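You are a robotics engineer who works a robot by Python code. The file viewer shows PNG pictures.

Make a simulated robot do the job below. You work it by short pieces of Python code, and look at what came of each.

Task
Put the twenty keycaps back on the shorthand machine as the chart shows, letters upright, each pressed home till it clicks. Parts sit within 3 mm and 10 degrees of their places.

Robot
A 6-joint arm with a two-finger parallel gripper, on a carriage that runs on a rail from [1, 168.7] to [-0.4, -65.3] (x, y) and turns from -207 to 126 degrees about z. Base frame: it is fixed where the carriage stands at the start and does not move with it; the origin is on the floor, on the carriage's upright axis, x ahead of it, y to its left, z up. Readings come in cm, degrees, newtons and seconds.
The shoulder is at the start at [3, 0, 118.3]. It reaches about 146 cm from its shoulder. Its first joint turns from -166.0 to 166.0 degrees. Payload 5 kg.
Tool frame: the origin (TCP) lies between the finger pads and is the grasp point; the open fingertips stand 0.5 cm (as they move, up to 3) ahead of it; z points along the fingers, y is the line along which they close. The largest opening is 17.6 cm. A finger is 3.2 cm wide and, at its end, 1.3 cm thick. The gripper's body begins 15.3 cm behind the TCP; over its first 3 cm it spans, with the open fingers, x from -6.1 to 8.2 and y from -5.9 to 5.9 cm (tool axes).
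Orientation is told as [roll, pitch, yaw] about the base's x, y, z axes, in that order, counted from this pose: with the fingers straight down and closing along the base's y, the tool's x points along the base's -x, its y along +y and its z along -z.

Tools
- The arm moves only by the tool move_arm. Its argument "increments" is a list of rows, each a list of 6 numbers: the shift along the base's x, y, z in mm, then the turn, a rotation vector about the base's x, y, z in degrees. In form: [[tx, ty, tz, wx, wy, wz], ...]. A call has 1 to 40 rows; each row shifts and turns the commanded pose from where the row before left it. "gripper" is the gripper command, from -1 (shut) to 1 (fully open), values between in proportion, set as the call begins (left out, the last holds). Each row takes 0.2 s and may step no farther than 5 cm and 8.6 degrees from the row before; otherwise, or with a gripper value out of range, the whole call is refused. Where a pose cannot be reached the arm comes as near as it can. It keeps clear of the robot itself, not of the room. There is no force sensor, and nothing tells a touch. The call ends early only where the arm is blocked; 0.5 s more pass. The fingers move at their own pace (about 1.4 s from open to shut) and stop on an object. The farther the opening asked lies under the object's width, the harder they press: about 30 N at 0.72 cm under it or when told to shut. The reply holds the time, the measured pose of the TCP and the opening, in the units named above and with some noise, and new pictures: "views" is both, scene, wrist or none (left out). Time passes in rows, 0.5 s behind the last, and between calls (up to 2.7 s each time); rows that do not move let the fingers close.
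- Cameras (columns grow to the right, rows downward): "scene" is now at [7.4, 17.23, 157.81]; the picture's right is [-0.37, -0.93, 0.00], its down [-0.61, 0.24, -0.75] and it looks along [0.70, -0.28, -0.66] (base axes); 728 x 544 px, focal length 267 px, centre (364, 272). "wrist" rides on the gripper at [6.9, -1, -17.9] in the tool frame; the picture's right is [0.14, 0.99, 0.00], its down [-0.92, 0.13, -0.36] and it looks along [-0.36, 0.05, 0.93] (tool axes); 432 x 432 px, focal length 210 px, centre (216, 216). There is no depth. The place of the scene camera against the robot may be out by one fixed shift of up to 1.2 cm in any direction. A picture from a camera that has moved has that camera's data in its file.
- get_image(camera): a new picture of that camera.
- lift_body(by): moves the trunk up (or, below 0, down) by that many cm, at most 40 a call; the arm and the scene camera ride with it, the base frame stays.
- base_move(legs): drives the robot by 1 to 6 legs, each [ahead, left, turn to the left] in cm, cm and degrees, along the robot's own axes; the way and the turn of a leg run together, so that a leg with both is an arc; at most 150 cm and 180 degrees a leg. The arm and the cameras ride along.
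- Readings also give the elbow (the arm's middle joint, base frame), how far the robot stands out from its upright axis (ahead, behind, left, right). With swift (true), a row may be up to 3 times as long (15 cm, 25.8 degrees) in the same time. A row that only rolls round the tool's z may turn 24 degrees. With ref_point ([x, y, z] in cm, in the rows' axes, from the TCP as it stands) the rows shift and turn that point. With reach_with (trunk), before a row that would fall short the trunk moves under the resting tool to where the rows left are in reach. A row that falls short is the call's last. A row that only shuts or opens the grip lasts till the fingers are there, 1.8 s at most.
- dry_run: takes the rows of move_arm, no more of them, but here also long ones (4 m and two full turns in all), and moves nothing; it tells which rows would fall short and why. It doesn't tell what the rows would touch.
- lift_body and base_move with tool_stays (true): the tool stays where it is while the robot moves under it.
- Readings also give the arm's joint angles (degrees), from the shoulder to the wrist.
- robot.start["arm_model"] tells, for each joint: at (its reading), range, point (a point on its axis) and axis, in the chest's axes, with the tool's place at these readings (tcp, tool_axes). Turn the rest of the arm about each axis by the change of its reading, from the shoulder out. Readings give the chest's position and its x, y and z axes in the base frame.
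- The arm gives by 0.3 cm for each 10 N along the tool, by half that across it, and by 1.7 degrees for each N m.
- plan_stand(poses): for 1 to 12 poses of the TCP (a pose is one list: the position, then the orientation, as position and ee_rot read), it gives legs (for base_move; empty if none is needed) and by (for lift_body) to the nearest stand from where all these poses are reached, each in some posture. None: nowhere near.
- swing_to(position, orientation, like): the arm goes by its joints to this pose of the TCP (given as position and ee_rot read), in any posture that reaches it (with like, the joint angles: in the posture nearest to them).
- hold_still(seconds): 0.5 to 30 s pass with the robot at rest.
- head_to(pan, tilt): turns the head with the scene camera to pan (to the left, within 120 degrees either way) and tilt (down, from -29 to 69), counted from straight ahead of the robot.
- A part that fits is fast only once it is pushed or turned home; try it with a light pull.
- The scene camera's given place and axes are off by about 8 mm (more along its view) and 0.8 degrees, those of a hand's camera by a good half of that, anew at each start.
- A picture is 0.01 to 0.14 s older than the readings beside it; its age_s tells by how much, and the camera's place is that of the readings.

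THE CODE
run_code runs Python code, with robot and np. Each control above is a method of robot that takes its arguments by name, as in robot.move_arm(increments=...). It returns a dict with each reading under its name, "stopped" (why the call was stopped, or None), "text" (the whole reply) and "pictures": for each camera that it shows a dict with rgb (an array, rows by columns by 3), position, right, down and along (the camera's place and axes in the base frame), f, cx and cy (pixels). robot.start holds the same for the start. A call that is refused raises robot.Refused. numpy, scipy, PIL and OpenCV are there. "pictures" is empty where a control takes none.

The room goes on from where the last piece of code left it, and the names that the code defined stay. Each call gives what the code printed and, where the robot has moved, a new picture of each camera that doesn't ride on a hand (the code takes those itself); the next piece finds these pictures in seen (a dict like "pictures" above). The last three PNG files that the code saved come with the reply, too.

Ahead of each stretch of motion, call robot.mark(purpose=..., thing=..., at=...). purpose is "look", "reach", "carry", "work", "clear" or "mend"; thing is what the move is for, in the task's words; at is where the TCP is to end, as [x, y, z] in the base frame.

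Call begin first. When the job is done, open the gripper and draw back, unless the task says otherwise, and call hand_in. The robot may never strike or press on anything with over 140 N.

Request:
begin()

```text
The code runs in /workdir/runs/start0.
clock: 0.0
position: [54.96, -31.56, 107.63]
ee_rot: [-0.1, -0.1, 0.0]
width: 17.58
joint angles: [31.2, 22.9, 0.0, 121.1, 0.0, 35.9, -31.2]
elbow: [28.33, -15.19, 176.45]
trunk travel left (down, up): [-15.0, 20.0]
robot x, y, heading: [-0.04, 0.03, 0.2]
stands out: [62.1, 24.7, 191.8, 88.4]
chest position: [-0.04, 0.07, 118.4]
chest axes: [[1.0, 0.0, 0.0], [0.0, 1.0, 0.0], [0.0, 0.0, 1.0]]
head pan, tilt: [-21.9, 41.0]
at 0 s; pictures: scene
```

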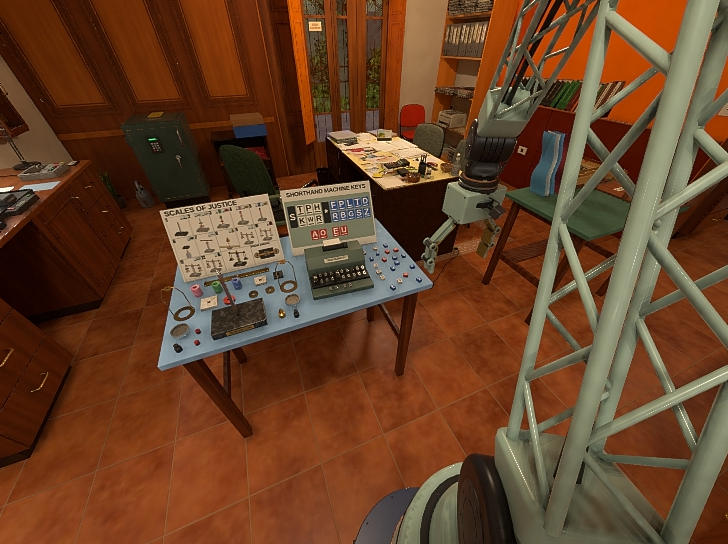

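```python
import pprint, cv2
from PIL import Image
s=robot.start
for k,v in s.items():
    if k!='pictures': print(k, v)
for k,p in s['pictures'].items():
    print(k,{a:b for a,b in p.items() if a!='rgb'})
im=s['pictures']['scene']['rgb']
Image.fromarray(im[170:320,270:450]).resize((1260,1050),Image.BICUBIC).save('a.png')
w=robot.get_image(camera='wrist')
print(w['text'])
p=w['pictures']['wrist'];print({a:b for a,b in p.items() if a!='rgb'})
Image.fromarray(p['rgb']).resize((864,864),Image.BICUBIC).save('b.png')
```

```text
stopped None
text clock: 0.0
position: [54.96, -31.56, 107.63]
ee_rot: [-0.1, -0.1, 0.0]
width: 17.58
joint angles: [31.2, 22.9, 0.0, 121.1, 0.0, 35.9, -31.2]
elbow: [28.33, -15.19, 176.45]
trunk travel left (down, up): [-15.0, 20.0]
robot x, y, heading: [-0.04, 0.03, 0.2]
stands out: [62.1, 24.7, 191.8, 88.4]
chest position: [-0.04, 0.07, 118.4]
chest axes: [[1.0, 0.0, 0.0], [0.0, 1.0, 0.0], [0.0, 0.0, 1.0]]
head pan, tilt: [-21.9, 41.0]
clock 0.0
position [54.96, -31.56, 107.63]
ee_rot [-0.1, -0.1, 0.0]
width 17.58
joint angles [31.2, 22.9, 0.0, 121.1, 0.0, 35.9, -31.2]
elbow [28.33, -15.19, 176.45]
trunk travel left (down, up) [-15.0, 20.0]
robot x, y, heading [-0.04, 0.03, 0.2]
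stands out [62.1, 24.7, 191.8, 88.4]
chest position [-0.04, 0.07, 118.4]
chest axes [[1.0, 0.0, 0.0], [0.0, 1.0, 0.0], [0.0, 0.0, 1.0]]
head pan, tilt [-21.9, 41.0]
arm_model {'at': [31.19, 22.93, 0.0, 121.13, -0.01, 35.93, -31.19], 'range': [[-164.0, 164.0], [-84.0, 118.0], [0.0, 0.0], [2.0, 147.0], [-164.0, 164.0], [-115.0, 115.0], [-172.0, 172.0]], 'point': [[3.0, 0.0, -17.8], [3.0, 0.0, 0.0], [9.5, -3.93, 17.95], [28.2, -15.26, 58.07], [38.87, -21.72, 48.52], [54.93, -31.44, 22.62], [54.93, -31.44, 15.62]], 'axis': [[0.0, 0.0, -1.0], [0.5179, 0.8554, 0.0], [0.0, 0.0, 0.0], [0.5179, 0.8554, 0.0], [0.502, -0.3039, -0.8097], [0.5179, 0.8555, -0.0001], [0.0001, -0.0001, -1.0]], 'slides': [False, False, False, False, False, False, False], 'tcp': [54.93, -31.45, -10.68], 'tool_axes': [[-1.0, -0.0001, -0.0001], [-0.0001, 1.0, -0.0001], [0.0001, -0.0001, -1.0]]}
scene {'position': array([  7.4 ,  17.23, 157.81]), 'right': array([-0.3728, -0.9279,  0.    ]), 'down': array([-0.6085,  0.2445, -0.7549]), 'along': array([ 0.7005, -0.2814, -0.6558]), 'f': 267.3, 'cx': 364.0, 'cy': 272.0, 'age_s': 0.028}
wrist {'position': array([ 47.93, -32.32, 125.45]), 'right': array([-1.377e-01,  9.905e-01,  2.000e-04]), 'down': array([0.9232, 0.1282, 0.3622]), 'along': array([ 0.3588,  0.0501, -0.9321]), 'f': 209.7, 'cx': 216.0, 'cy': 216.0, 'age_s': 0.043}
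taken
{'position': array([ 47.93, -32.32, 125.45]), 'right': array([-1.377e-01,  9.905e-01,  2.000e-04]), 'down': array([0.9232, 0.1282, 0.3622]), 'along': array([ 0.3588,  0.0501, -0.9321]), 'f': 209.7, 'cx': 216.0, 'cy': 216.0, 'age_s': 0.043}
at 0 s; pictures: a.png, b.png
```

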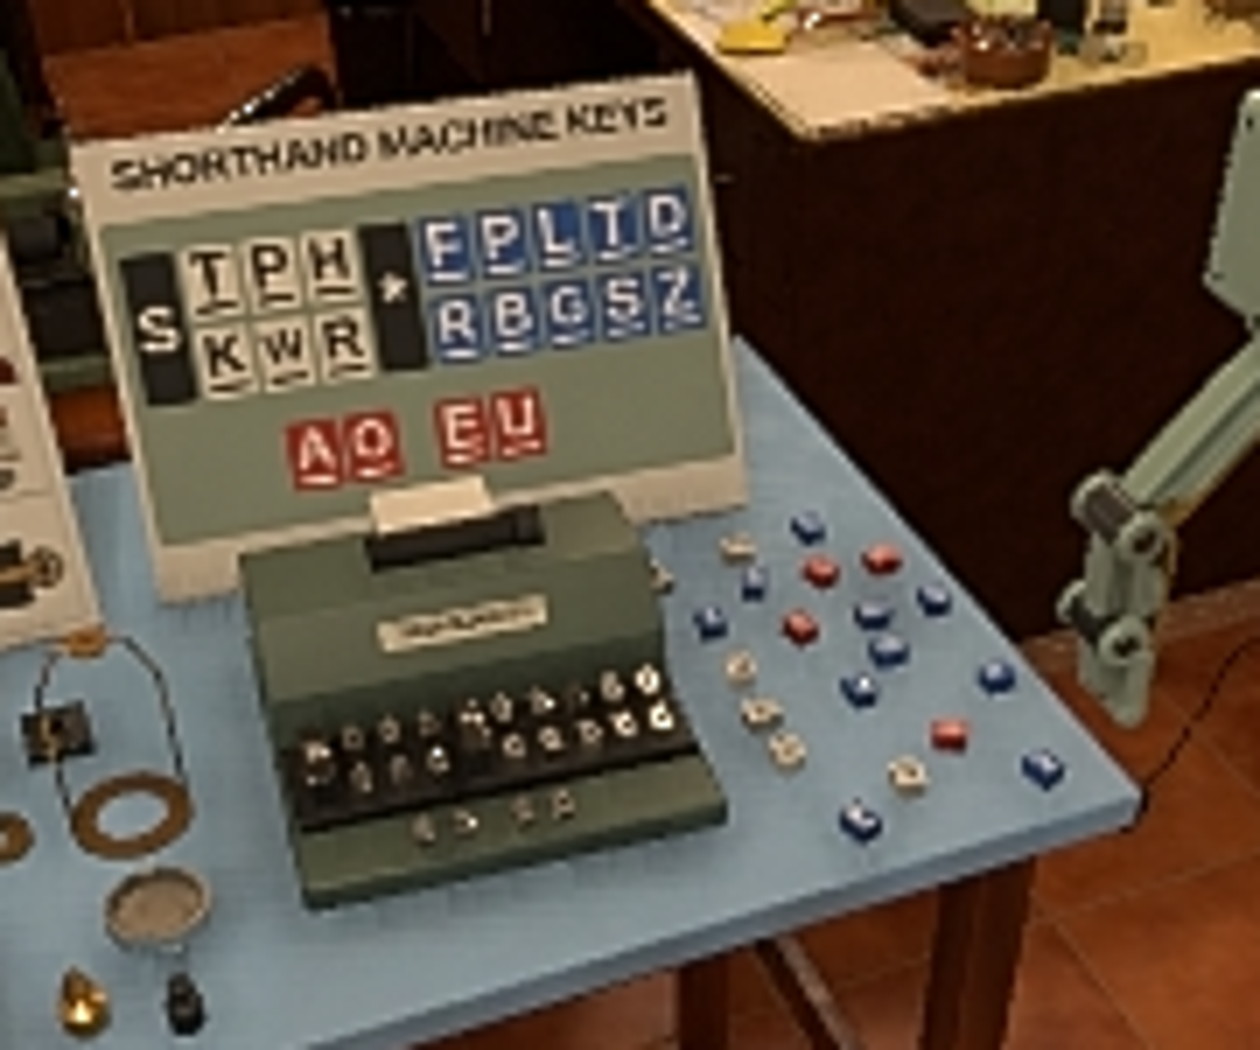

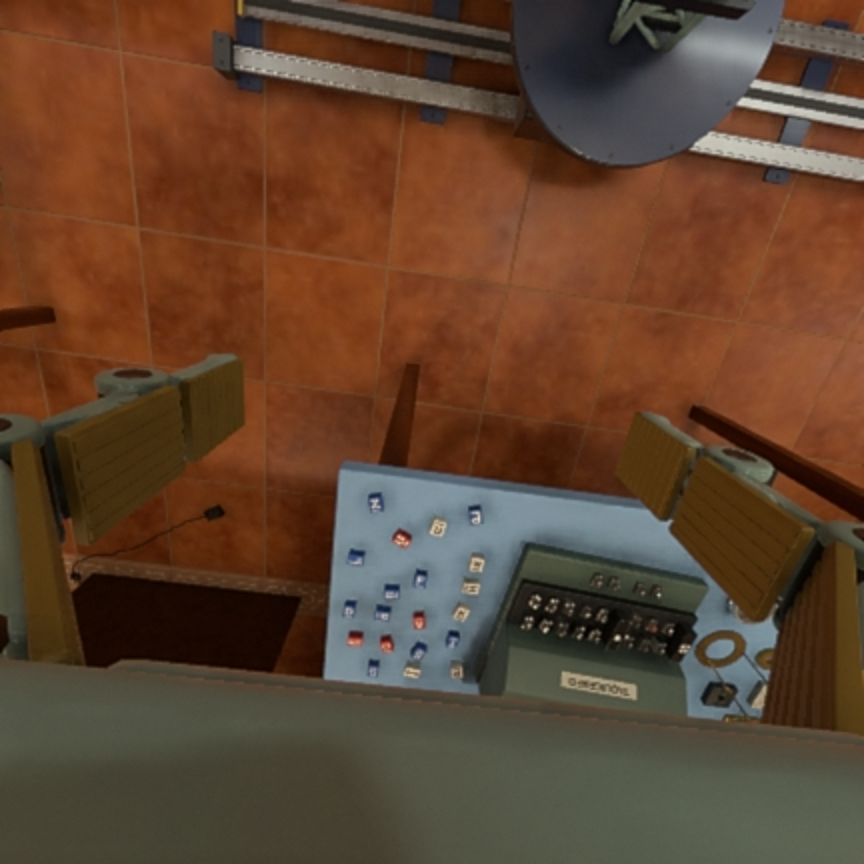

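```python
def ray(p,u,v):
    d=np.array(p['along'])+np.array(p['right'])*(u-p['cx'])/p['f']+np.array(p['down'])*(v-p['cy'])/p['f']
    return np.array(p['position'],float),d/np.linalg.norm(d)
def onz(p,u,v,z):
    o,d=ray(p,u,v); return o+d*(z-o[2])/d[2]
def proj(p,X):
    X=np.asarray(X,float)-p['position']
    z=X@p['along']
    return np.stack([p['cx']+p['f']*(X@p['right'])/z,p['cy']+p['f']*(X@p['down'])/z],-1)
def tri(obs):
    A=np.zeros((3,3));b=np.zeros(3)
    for p,u,v in obs:
        o,d=ray(p,u,v);M=np.eye(3)-np.outer(d,d);A+=M;b+=M@o
    X=np.linalg.solve(A,b)
    return X,[np.round(proj(p,X)-[u,v],1) for p,u,v in obs]
S0=s['pictures']['scene'];W0=p
def sc(x,y): return (S0,270+x/7,170+y/7)
def wr(x,y): return (W0,x/2,y/2)
for n,a,b in [('corner',(1140,790),(342,468)),('Z',(1043,765),(375,501)),('blue',(860,817),(475,514)),('red',(948,732),(401,538)),('red2',(881,556),(355,638)),('mach fr',(725,797),(527,546)),('stem',(660,715),(535,602)),('stem',(647,680),(527,622)),('vow',(562,803),(598,579)),('vow',(424,826),(656,591))]:
    print(n,tri([sc(*a),wr(*b)]))
Image.fromarray(W0['rgb'][220:360,155:365]).resize((1470,980),Image.BICUBIC).save('b.png')
```

```text
corner (array([ 71.12937834, -39.47332518,  81.69814213]), [array([0.9, 0.8]), array([0.7, 2. ])])
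Z (array([ 75.18475857, -35.31634159,  81.53793057]), [array([0.9, 1. ]), array([0.6, 2.3])])
blue (array([ 75.33207489, -23.07556846,  81.47853452]), [array([0.8, 1.1]), array([0.5, 2.2])])
red (array([ 80.36957413, -31.66528747,  81.08439078]), [array([0.7, 1.1]), array([0.4, 2.2])])
red2 (array([ 98.82674328, -36.40518699,  80.46969926]), [array([0.4, 1.2]), array([-0.2,  2.5])])
mach fr (array([ 78.67662959, -15.9961933 ,  82.37660566]), [array([0.9, 1.5]), array([0.6, 3. ])])
stem (array([ 84.83045684, -14.18193866,  84.63220715]), [array([0.4, 0.9]), array([0.2, 1.8])])
stem (array([ 87.93739626, -14.56062305,  84.82544325]), [array([0.3, 0.9]), array([0.2, 1.7])])
vow (array([81.19795525, -6.6573516 , 83.38589371]), [array([0.4, 0.8]), array([0.3, 1.6])])
vow (array([82.15284288,  1.22993966, 83.40422343]), [array([0.5, 1.1]), array([0.5, 2. ])])
at 0 s; pictures: b.png
```

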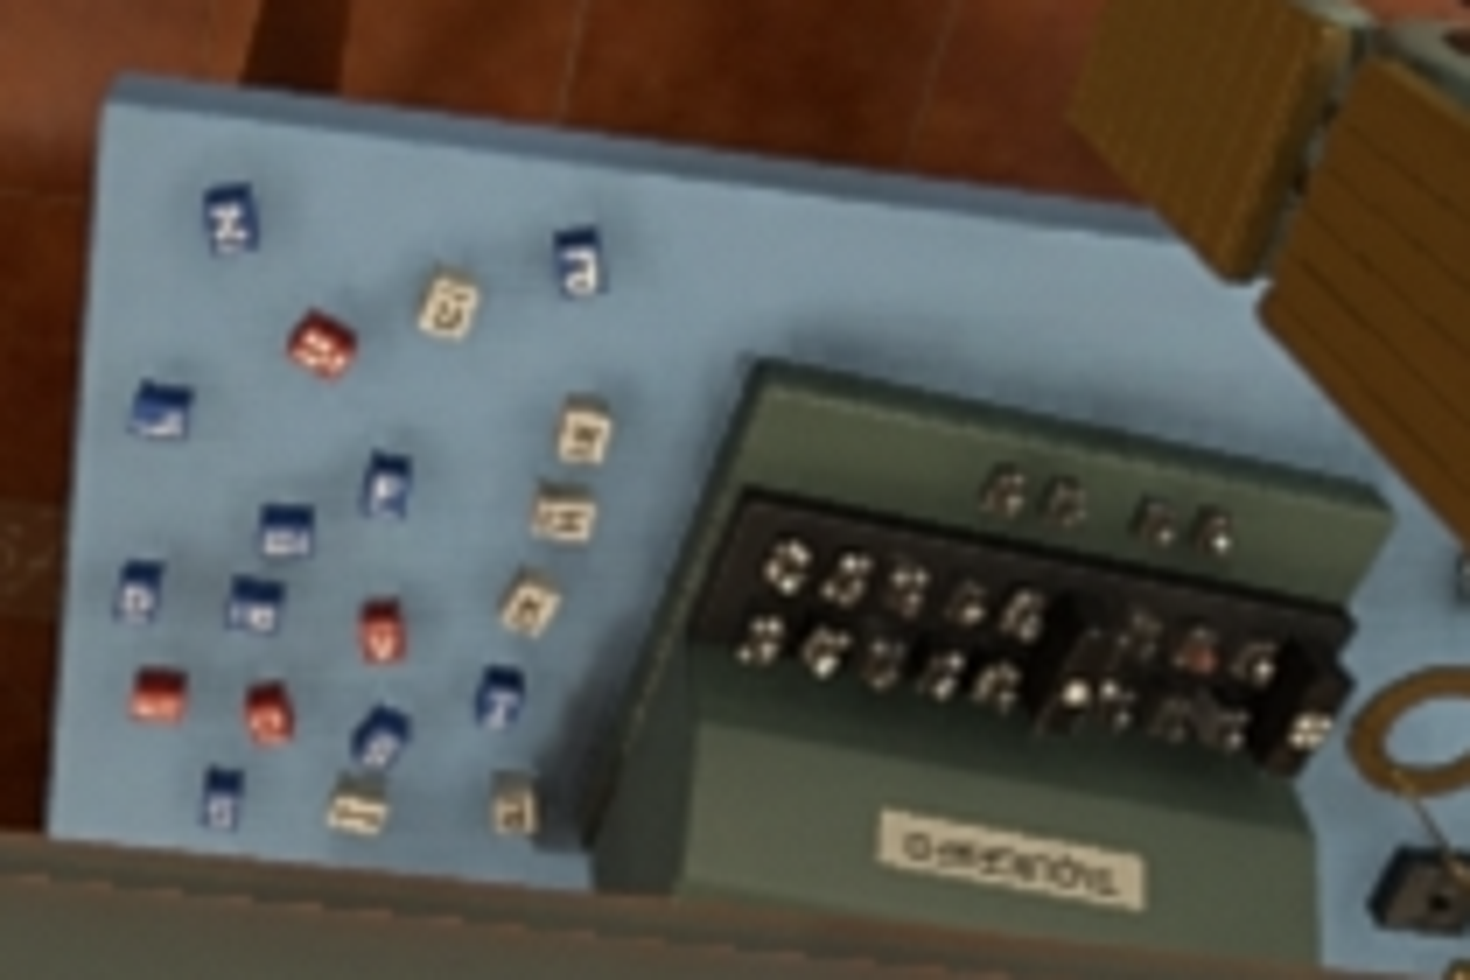

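```python
import time, os
print(os.cpu_count())
for n,a in [('chart br',(745,508)),('chart bl',(165,600)),('table far r',(738,338)),('table corner',(1140,790)),('mach fr bot',(727,822)),('mach fl bot',(308,910))]:
    print(n,onz(*sc(*a),80))
for z in (95,100,105,110):
    print(z,onz(*sc(693,72),z),onz(*sc(68,143),z))
for z in (86,88,90,92):
    print(z,onz(*sc(612,490),z),onz(*sc(240,553),z),onz(*sc(645,550),z))
def w7(x,y): return (W0,155+x/7,220+y/7)
print(tri([sc(547,600),w7(878,862)]),tri([sc(380,650),w7(1143,857)]))
print(robot.plan_stand(poses=[[75,-35,83,0,0,0],[101,-33,83,0,0,90],[101,-22,83,0,0,-90],[88,8,88,0,0,0],[82,0,86,0,0,90]]))
a=[robot.get_image(camera='wrist')['pictures']['wrist'] for i in range(4)]
print([np.std(a[0]['rgb'].astype(float)-x['rgb']) for x in a[1:]],[x['position'] for x in a],[x['along'] for x in a])
```

```text
2
chart br [109.32253128 -30.52248407  80.        ]
chart bl [114.04627117  10.61887137  80.        ]
table far r [131.93869719 -39.91260104  80.        ]
table corner [ 73.11421341 -40.63459976  80.        ]
mach fr bot [ 79.89824776 -16.31452452  80.        ]
mach fl bot [82.20471426  8.52447958 80.        ]
95 [150.23399047 -43.34241311  95.        ] [155.59254806   7.8658547   95.        ]
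100 [138.86366804 -38.52053656 100.        ] [143.7956568    8.61128897 100.        ]
105 [127.4933456  -33.69866002 105.        ] [131.99876554   9.35672324 105.        ]
110 [116.12302316 -28.87678348 110.        ] [120.20187427  10.10215751 110.        ]
86 [106.78016482 -19.32845233  86.        ] [109.02294919   5.66600772  86.        ] [ 99.52302127 -18.86577171  86.        ]
88 [104.0123006  -18.31025285  88.        ] [106.19262057   5.98807964  88.        ] [ 96.95727774 -17.86045848  88.        ]
90 [101.24443638 -17.29205337  90.        ] [103.36229195   6.31015156  90.        ] [ 94.39153422 -16.85514524  90.        ]
92 [ 98.47657216 -16.27385389  92.        ] [100.53196333   6.63222348  92.        ] [ 91.82579069 -15.84983201  92.        ]
(array([ 93.18348857, -10.03580504,  88.80405341]), [array([0.1, 0.3]), array([0. , 0.5])]) (array([93.50557757,  0.34062405, 87.54159504]), [array([0.2, 0.8]), array([0.2, 1.5])])
{'stopped': None, 'text': 'legs: [[-0.04, -6.82, 0.0]]\nby: 0.0', 'legs': [[-0.04, -6.82, 0.0]], 'by': 0.0, 'pictures': {}}
[np.float64(3.3068590619571228), np.float64(1.1019181962683247), np.float64(2.3379223502068056)] [array([ 47.93, -32.32, 125.45]), array([ 47.93, -32.32, 125.45]), array([ 47.93, -32.32, 125.45]), array([ 47.93, -32.32, 125.45])] [array([ 0.3588,  0.0501, -0.9321]), array([ 0.3588,  0.0501, -0.9321]), array([ 0.3588,  0.0501, -0.9321]), array([ 0.3588,  0.0501, -0.9321])]
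at 0 s; pictures: scene
```

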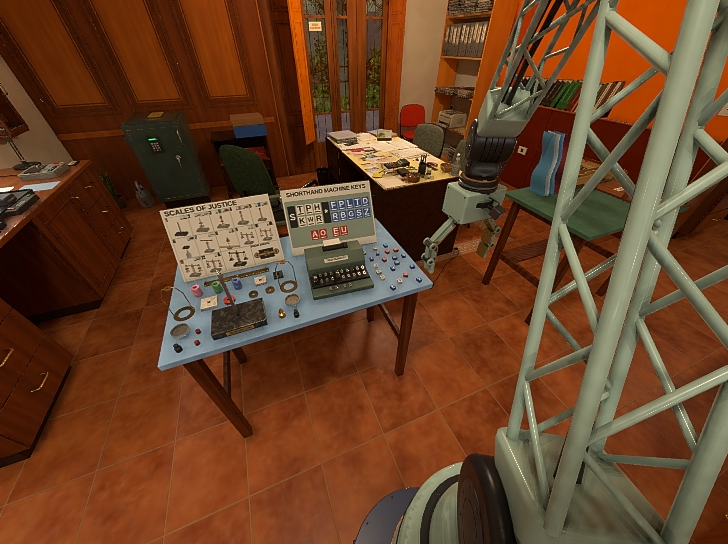

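```python
from scipy.spatial.transform import Rotation as Rot, Slerp
import pickle
R0=np.diag([-1.,1,-1])
def Rof(rpy): return Rot.from_euler('xyz',rpy,degrees=True).as_matrix()@R0
CMD={'p':np.array([54.93,-31.45,107.66]),'r':np.array([0.,0,0])}
LOG=[];PICS=[]
def dry(poses):
    p=CMD['p'].copy();r=CMD['r'].copy();rows=[]
    for q in poses:
        q=np.array(q,float)
        rows.append(list((q[:3]-p)*10)+list(Rot.from_matrix(Rof(q[3:])@Rof(r).T).as_rotvec(degrees=True)))
        p=q[:3];r=q[3:]
    return robot.dry_run(increments=rows)['text']
print(dry([[86,-4,92,0,0,0],[82,8,86,0,0,0],[88,8,86,0,0,90],[75,-35,83,0,0,90],[102,-37,83,0,0,90],[102,-37,83,0,0,0],[102,-37,83,0,0,-90],[102,-22,83,0,0,-90],[75,-22,83,0,0,-90]]))
print(dry([[88,-28,90,0,0,90],[88,-28,90,0,0,170]]))
print(dry([[88,-28,90,0,0,-90],[88,-28,90,0,0,-170]]))
```

```text
every row is in reach
would fall short: row 2 (row 2: joint 6 at its end (1 is at the shoulder); short by 0.2 cm and 13.0 degrees; another posture of the arm reaches the last pose; with reach_with the robot looks for a place from which the rows are in reach)
every row is in reach
at 0 s; pictures: scene
```

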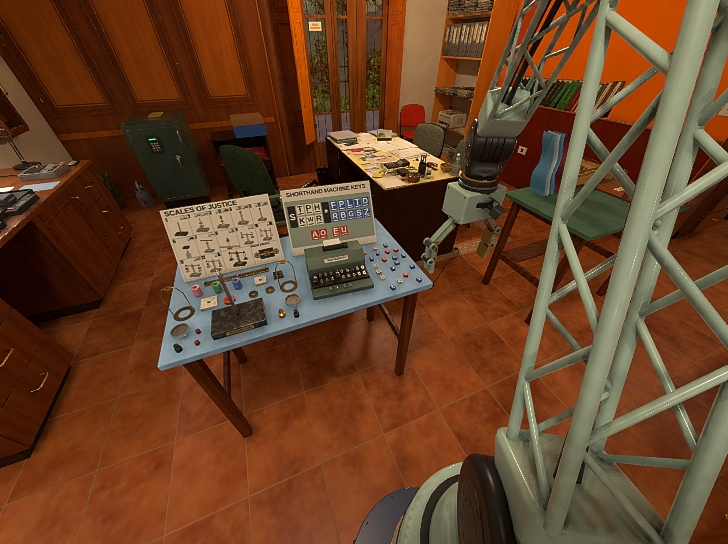

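```python
def snap(tag,r=None,n=6,cam='wrist'):
    ims=[robot.get_image(camera=cam)['pictures'][cam] for i in range(n)]
    p=dict(ims[-1]); p['rgb']=np.mean([x['rgb'].astype(np.float32) for x in ims],0); p['tag']=tag;p['cam']=cam
    r=r or LOG[-1]
    p['tcp']=np.array(r['position']);p['rpy']=np.array(r['ee_rot']);p['width']=r['width'];p['joints']=r['joint angles']
    p['cmd']=np.r_[CMD['p'],CMD['r']]
    PICS.append(p);return p
def mkrows(wps,step=4.0,rstep=7.5,blend=1.5,acc=1.6,endslow=None):
    P=[np.r_[CMD['p'],CMD['r']]]+[np.array(w,float) for w in wps]
    P=np.array(P)
    def dist(a,b): return max(np.linalg.norm(a[:3]-b[:3]),np.linalg.norm(a[3:]-b[3:])*step/rstep)
    pts=[P[0]]
    for i in range(1,len(P)-1):
        d0=dist(P[i-1],P[i]);d1=dist(P[i],P[i+1])
        if d0<1e-6 or d1<1e-6: continue
        a=P[i]+(P[i-1]-P[i])*min(blend/d0,.45);b=P[i]+(P[i+1]-P[i])*min(blend/d1,.45)
        for t in np.linspace(0,1,9): pts.append((1-t)**2*a+2*t*(1-t)*P[i]+t*t*b)
    pts.append(P[-1]);pts=np.array(pts)
    S=np.r_[0,np.cumsum([dist(pts[i],pts[i+1]) for i in range(len(pts)-1)])];L=S[-1]
    if L<1e-6: return [[0.]*6],P[-1]
    ss=np.linspace(0,L,400);sm=(ss[1:]+ss[:-1])/2
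    v=np.minimum(step,np.minimum(np.sqrt(2*acc*sm),np.sqrt(2*acc*(endslow or 1)*(L-sm))))
    T=np.r_[0,np.cumsum(np.diff(ss)/v)];n=max(1,int(np.ceil(T[-1])))
    sk=np.interp(np.linspace(0,T[-1],n+1),T,ss)
    Q=np.array([np.interp(sk,S,pts[:,j]) for j in range(6)]).T
    rows=[list((Q[i+1,:3]-Q[i,:3])*10)+list(Rot.from_matrix(Rof(Q[i+1,3:])@Rof(Q[i,3:]).T).as_rotvec(degrees=True)) for i in range(n)]
    return [[float(x) for x in r] for r in rows],P[-1]
def go(wps,grip=None,pre=0,post=0,quiet=False,**kw):
    rows,end=mkrows(wps,**kw)
    rows=[[0.]*6]*pre+rows+[[0.]*6]*post
    assert len(rows)<=40,len(rows)
    a=dict(increments=rows)
    if grip is not None:a['gripper']=float(grip)
    r=robot.move_arm(**a);LOG.append(r)
    CMD['p']=end[:3].copy();CMD['r']=end[3:].copy()
    if not quiet or r['stopped']: print(len(rows),'rows t',r['clock'],'pos',r['position'],r['ee_rot'],'err',np.round(np.array(r['position'])-end[:3],2),'w',r['width'],'stopped',r['stopped'])
    return r
def G(w): return 2*w/17.6-1
def show(p,name,box=None,k=2,rot=False,gamma=1.0):
    im=p['rgb'] if isinstance(p,dict) else p
    if box: im=im[box[1]:box[3],box[0]:box[2]]
    im=cv2.resize(im.astype(np.float32),None,fx=k,fy=k,interpolation=cv2.INTER_CUBIC)
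    im=255*(np.clip(im,0,255)/255)**gamma
    if rot: im=im[::-1,::-1]
    Image.fromarray(im.astype(np.uint8)).save(name)
robot.mark(purpose='look',thing='key stems of the shorthand machine',at=[85,-4,92])
r=go([[74,-14,98,0,0,0],[85,-4,92,0,0,0]],blend=6)
print(r['text'])
p=snap('mach0');show(p,'a.png',k=3)
```

```text
14 rows t 3.3 pos [84.98, -4.08, 92.0] [-0.2, 0.2, 0.0] err [-0.02 -0.08  0.  ] w 17.58 stopped None
clock: 3.3
position: [84.98, -4.08, 92.0]
ee_rot: [-0.2, 0.2, 0.0]
width: 17.58
joint angles: [2.8, 46.3, 0.0, 96.2, -0.3, 37.7, -2.6]
elbow: [53.01, -2.31, 159.9]
joints allow a turn about the tool's z of: [170.0, -170.0]
trunk travel left (down, up): [-15.0, 20.0]
robot x, y, heading: [-0.04, 0.03, 0.2]
stands out: [91.2, 24.7, 191.8, 88.4]
chest position: [-0.05, 0.06, 118.4]
chest axes: [[1.0, -0.0001, 0.0001], [0.0001, 1.0, 0.0001], [-0.0001, -0.0001, 1.0]]
head pan, tilt: [-21.9, 41.0]
at 3 s; pictures: scene, a.png
```

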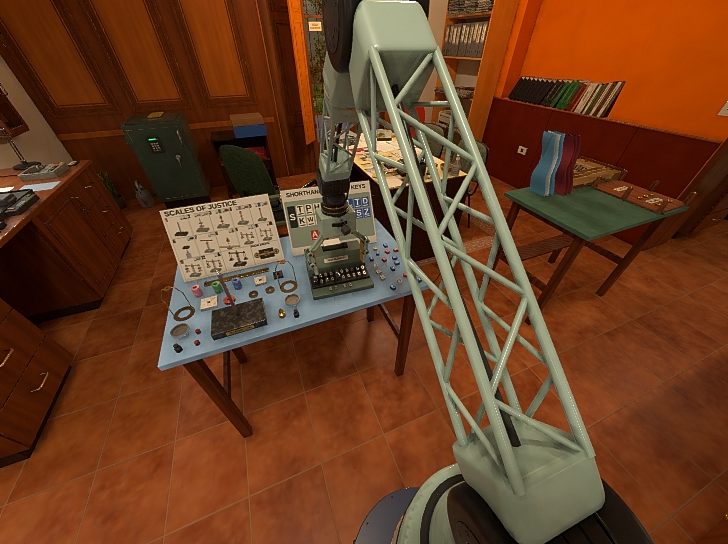

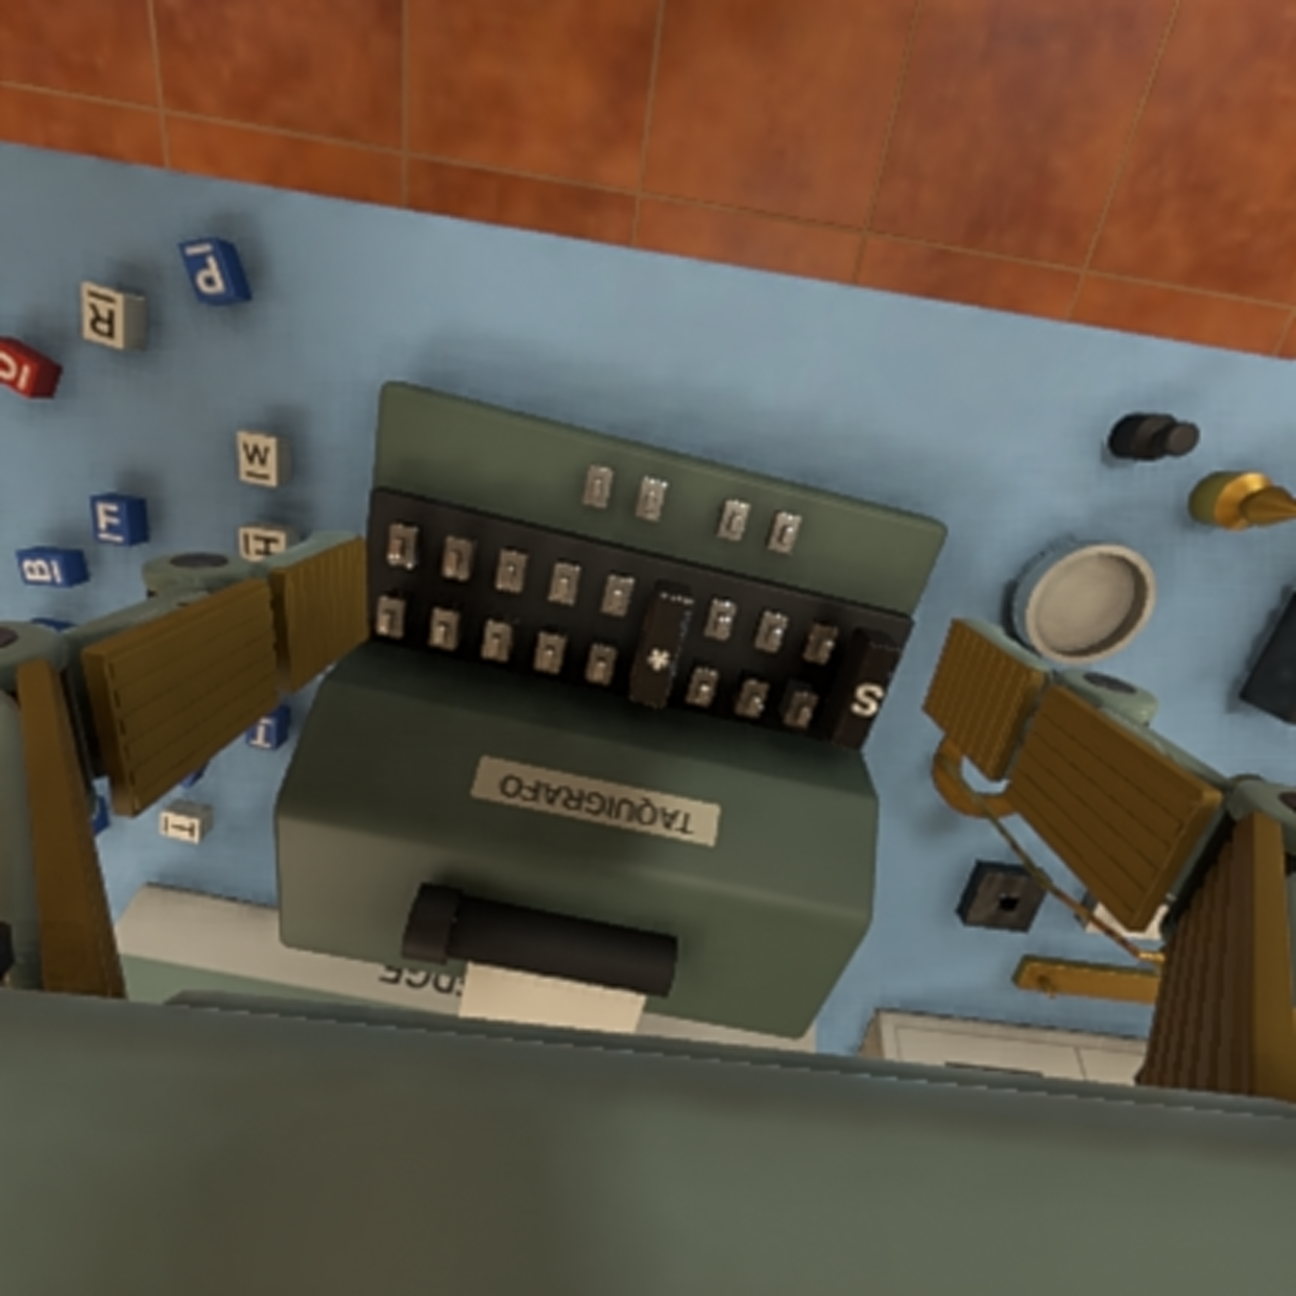

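```python
show(p,'a.png',box=(110,115,325,265),k=7,gamma=0.7,rot=True)
show(p,'b.png',box=(180,145,280,245),k=12,gamma=0.7,rot=True)
show(p,'c.png',box=(0,65,110,205),k=9,gamma=0.9,rot=True)
```

```text
at 3 s; pictures: a.png, b.png, c.png
```

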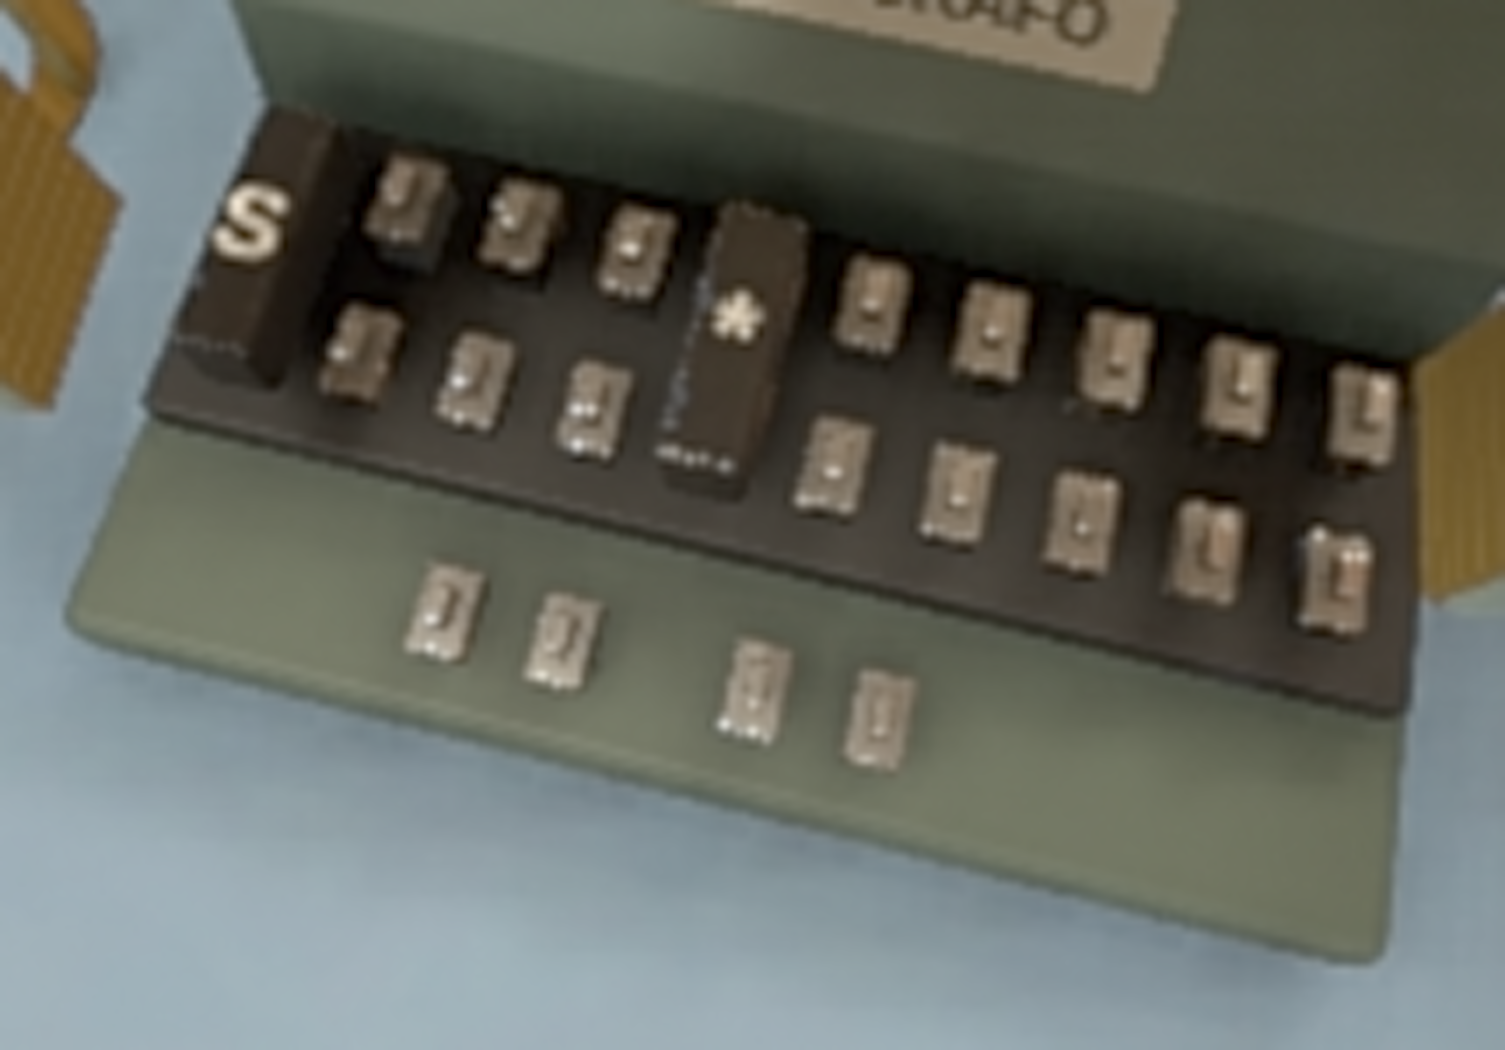

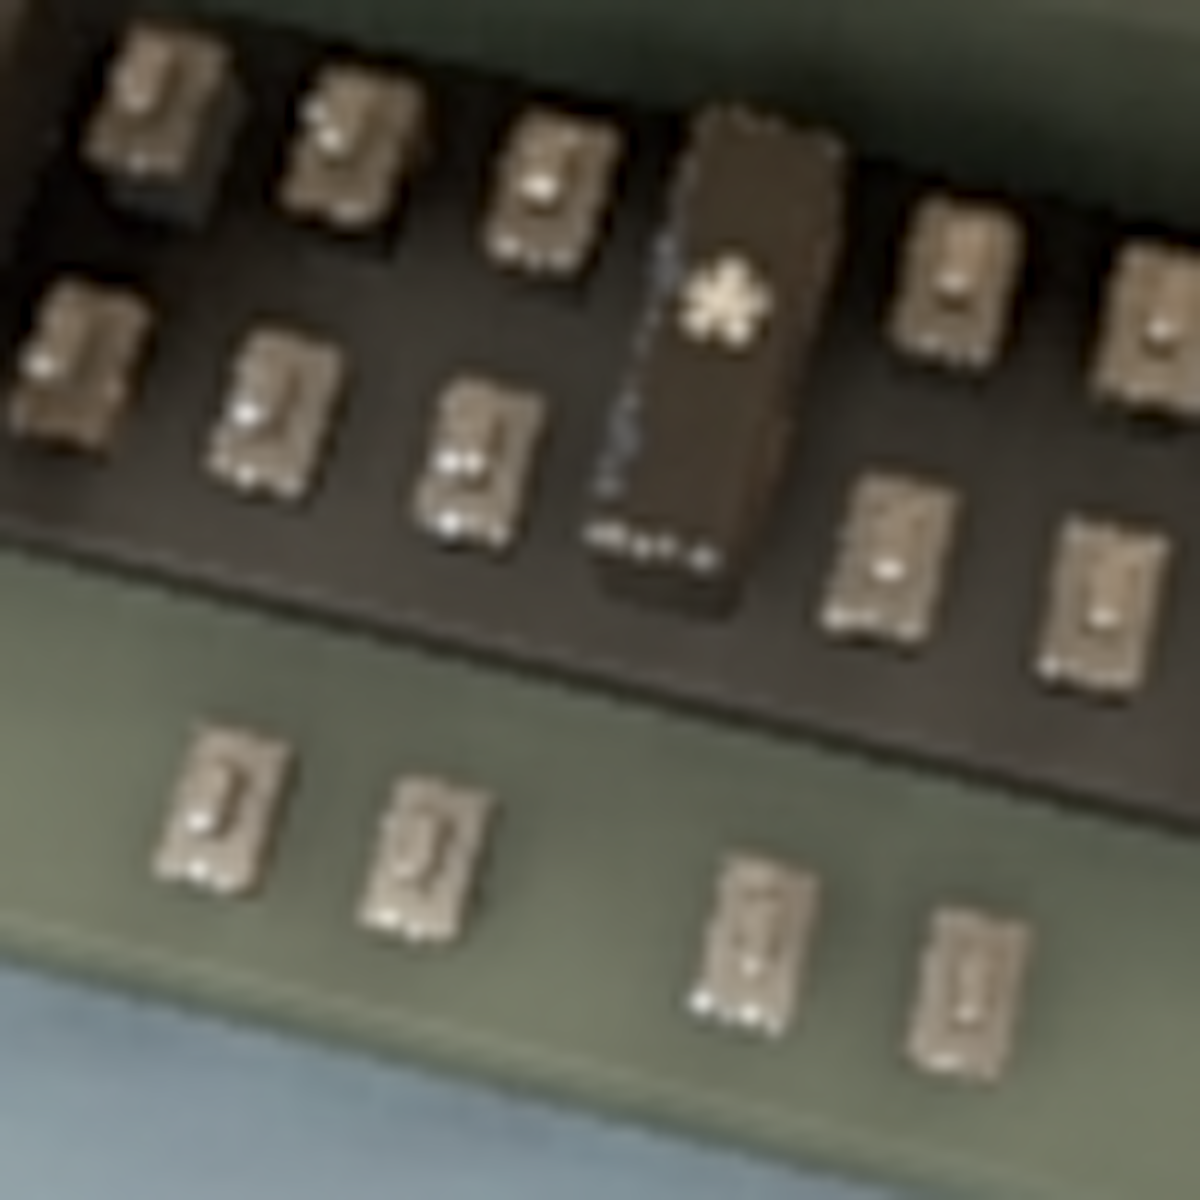

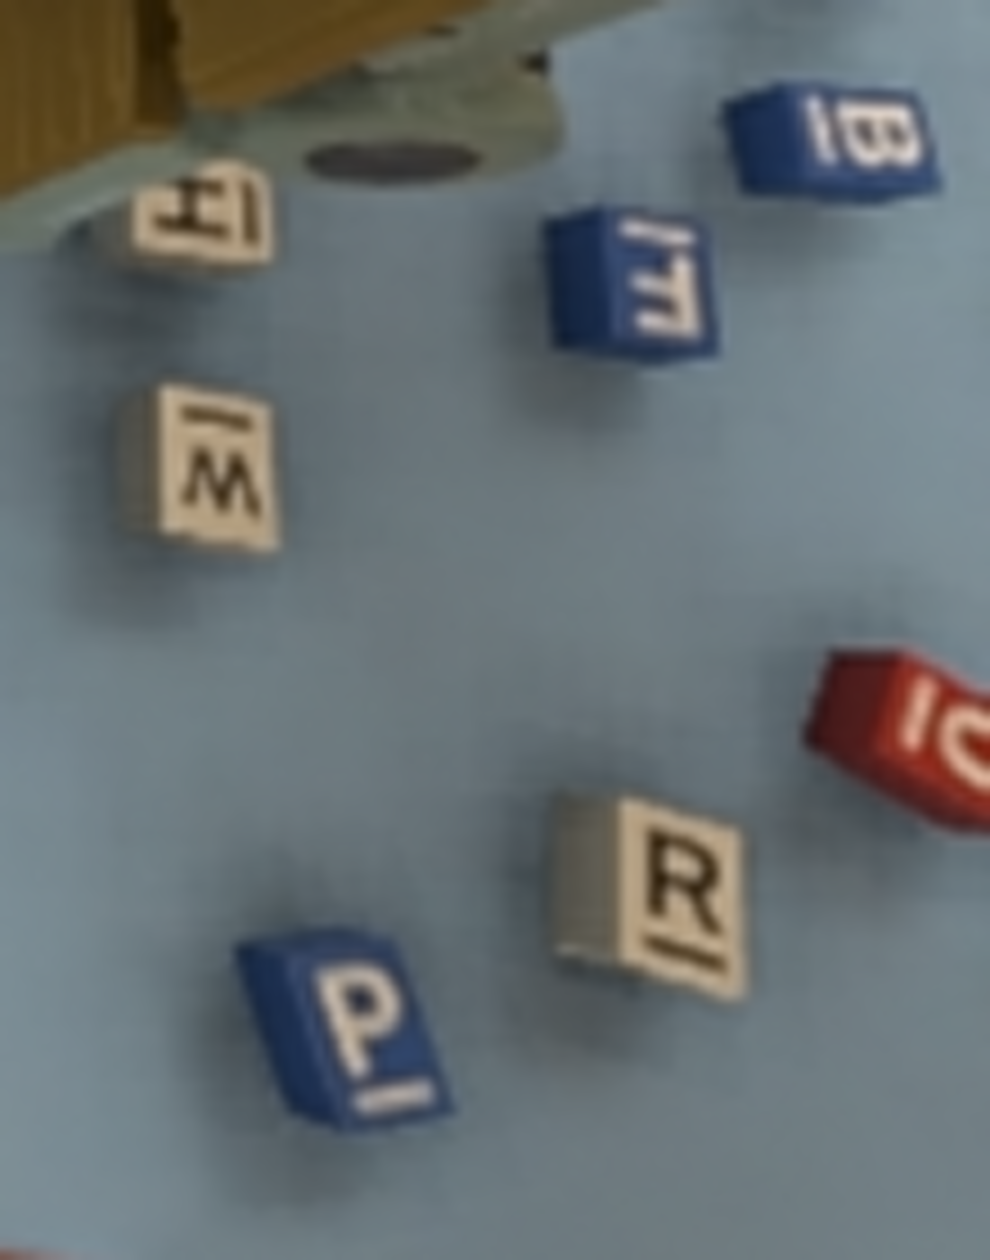

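```python
robot.mark(purpose='look',thing='loose keycaps',at=[88,-28.5,91])
r=go([[88,-28.5,91,0,0,0]])
p=snap('caps0');show(p,'a.png',k=3)
show(p,'b.png',box=(110,80,320,320),k=6,rot=True,gamma=.85)
```

```text
9 rows t 5.6 pos [88.06, -28.58, 90.9] [0.3, 0.1, 0.0] err [ 0.06 -0.08 -0.1 ] w 17.58 stopped None
at 6 s; pictures: scene, a.png, b.png
```

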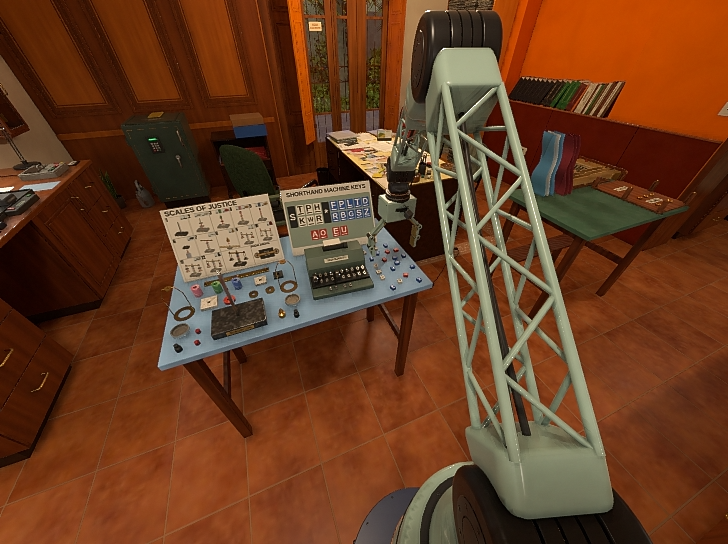

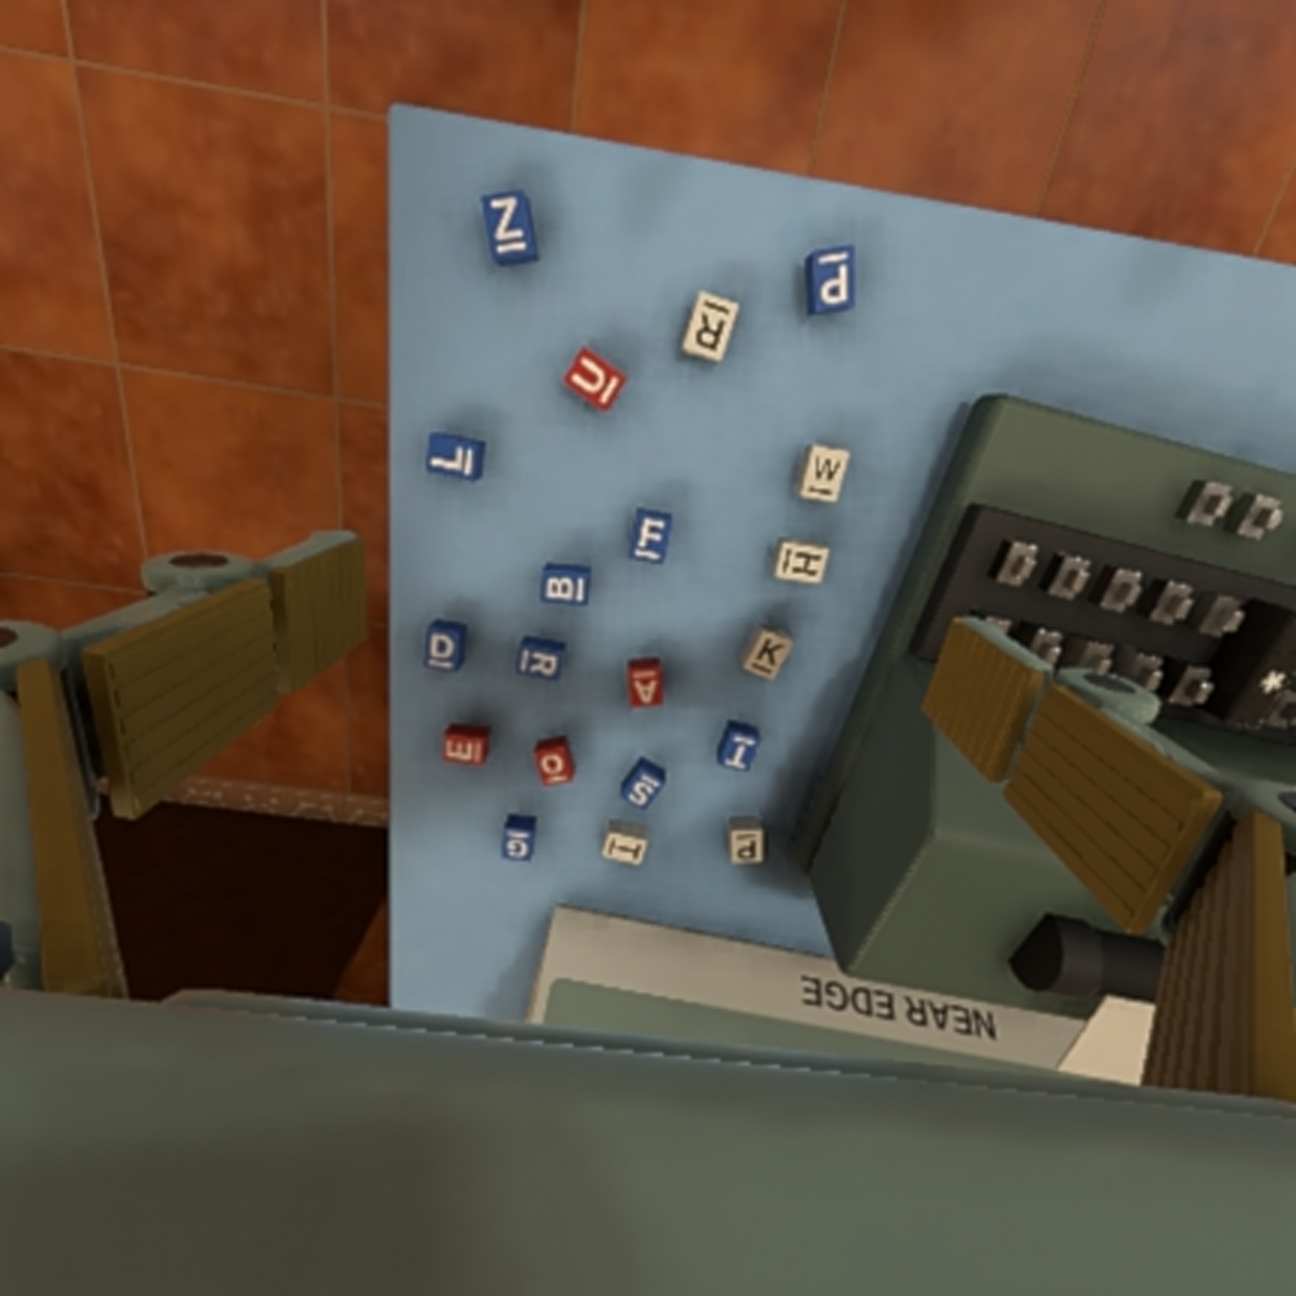

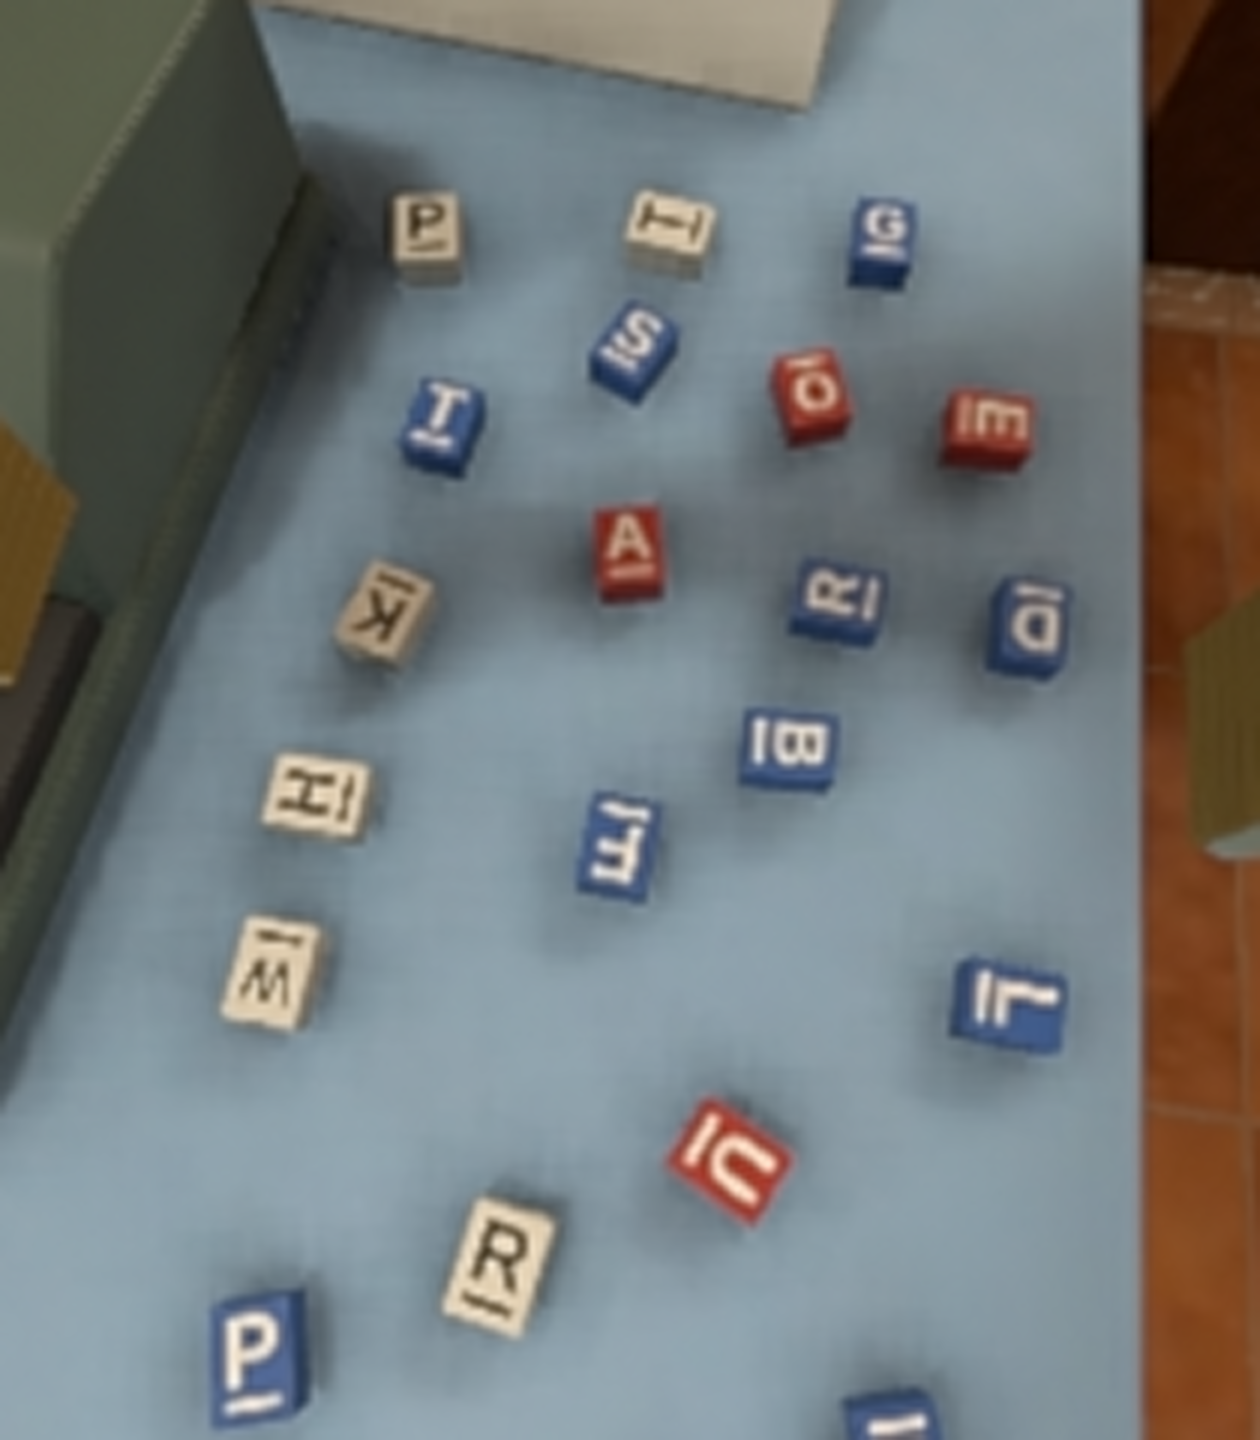

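```python
M0,C0=PICS[0],PICS[1]
for P_ in PICS:
    R=Rof(P_['rpy']);print(R.T@(P_['position']-P_['tcp']),R.T@P_['right'],R.T@P_['down'],R.T@P_['along'],P_['f'])
for n,a,b in [('bP',(207,270),(833,280)),('wR',(102,315),(711,327)),('W',(257,458),(825,473)),('F',(108,519),(652,535)),('B',(40,567),(565,582)),('wT',(180,828),(625,848)),('stemZ',(402,547),(1017,562)),('stemR',(618,594),(1222,615)),('U',(598,486),(1210,503)),('star',(658,660),(1271,682)),('deck c',(373,489),(975,505)),('base c',(385,383),(985,397)),('top front c',(276,810),(937,832)),('top back c',(281,944),(845,972))]:
    print(n,tri([(M0,a[0]/3,a[1]/3),(C0,b[0]/3,b[1]/3)]))
show(C0,'a.png',box=(310,150,432,250),k=11,rot=True,gamma=.65)
import subprocess
print(subprocess.run('fc-list | head -30; pip list 2>/dev/null | head -60; which gcc',shell=True,capture_output=True,text=True).stdout)
```

```text
[  6.77279085  -0.88274459 -17.97349621] [ 0.13789392  0.99050088 -0.00147615] [-0.92344436  0.12803795 -0.36177476] [-0.35815706  0.05115459  0.9322826 ] 209.7
[  7.00138784  -0.86585569 -17.98258775] [0.13940694 0.99030662 0.00132853] [-0.92256661  0.13030262 -0.36303345] [-0.35972628  0.04942209  0.93174512] 209.7
bP (array([ 75.68605614, -23.00975063,  81.28782305]), [array([0. , 0.2]), array([ 0.1, -0.2])])
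wR (array([ 77.92401304, -27.37368991,  81.34530981]), [array([0.1, 0.3]), array([ 0. , -0.3])])
W (array([ 82.72984069, -21.60559527,  81.33966511]), [array([-0. ,  0.1]), array([ 0. , -0.1])])
F (array([ 86.36180625, -28.50495836,  81.35457494]), [array([-0. ,  0.1]), array([ 0. , -0.1])])
B (array([ 89.07989291, -32.09435085,  81.26405601]), [array([-0. , -0.2]), array([-0. ,  0.2])])
wT (array([103.35401514, -27.54253143,  81.17407612]), [array([-0.,  0.]), array([ 0., -0.])])
stemZ (array([ 84.89300019, -14.16123262,  84.53400842]), [array([-0. , -0.6]), array([-0. ,  0.6])])
stemR (array([85.73356077, -5.17164315, 84.60577982]), [array([-0. ,  0.3]), array([ 0.1, -0.3])])
U (array([81.60357595, -6.56630898, 83.32367796]), [array([-0. ,  0.1]), array([ 0.1, -0.1])])
star (array([87.9099028 , -3.17997711, 85.90181117]), [array([-0. ,  0.1]), array([ 0. , -0.1])])
deck c (array([ 83.01741758, -15.83850757,  83.20010774]), [array([-0., -0.]), array([0., 0.])])
base c (array([ 78.90092294, -15.94973789,  81.5194054 ]), [array([0. , 0.2]), array([ 0.1, -0.2])])
top front c (array([ 94.2124178 , -16.90746159,  89.9344244 ]), [array([ 0.2, -1.1]), array([0.1, 1.2])])
top back c (array([102.41928841, -17.91495005,  88.7930004 ]), [array([-0., -0.]), array([0., 0.])])
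at 6 s; pictures: a.png
```

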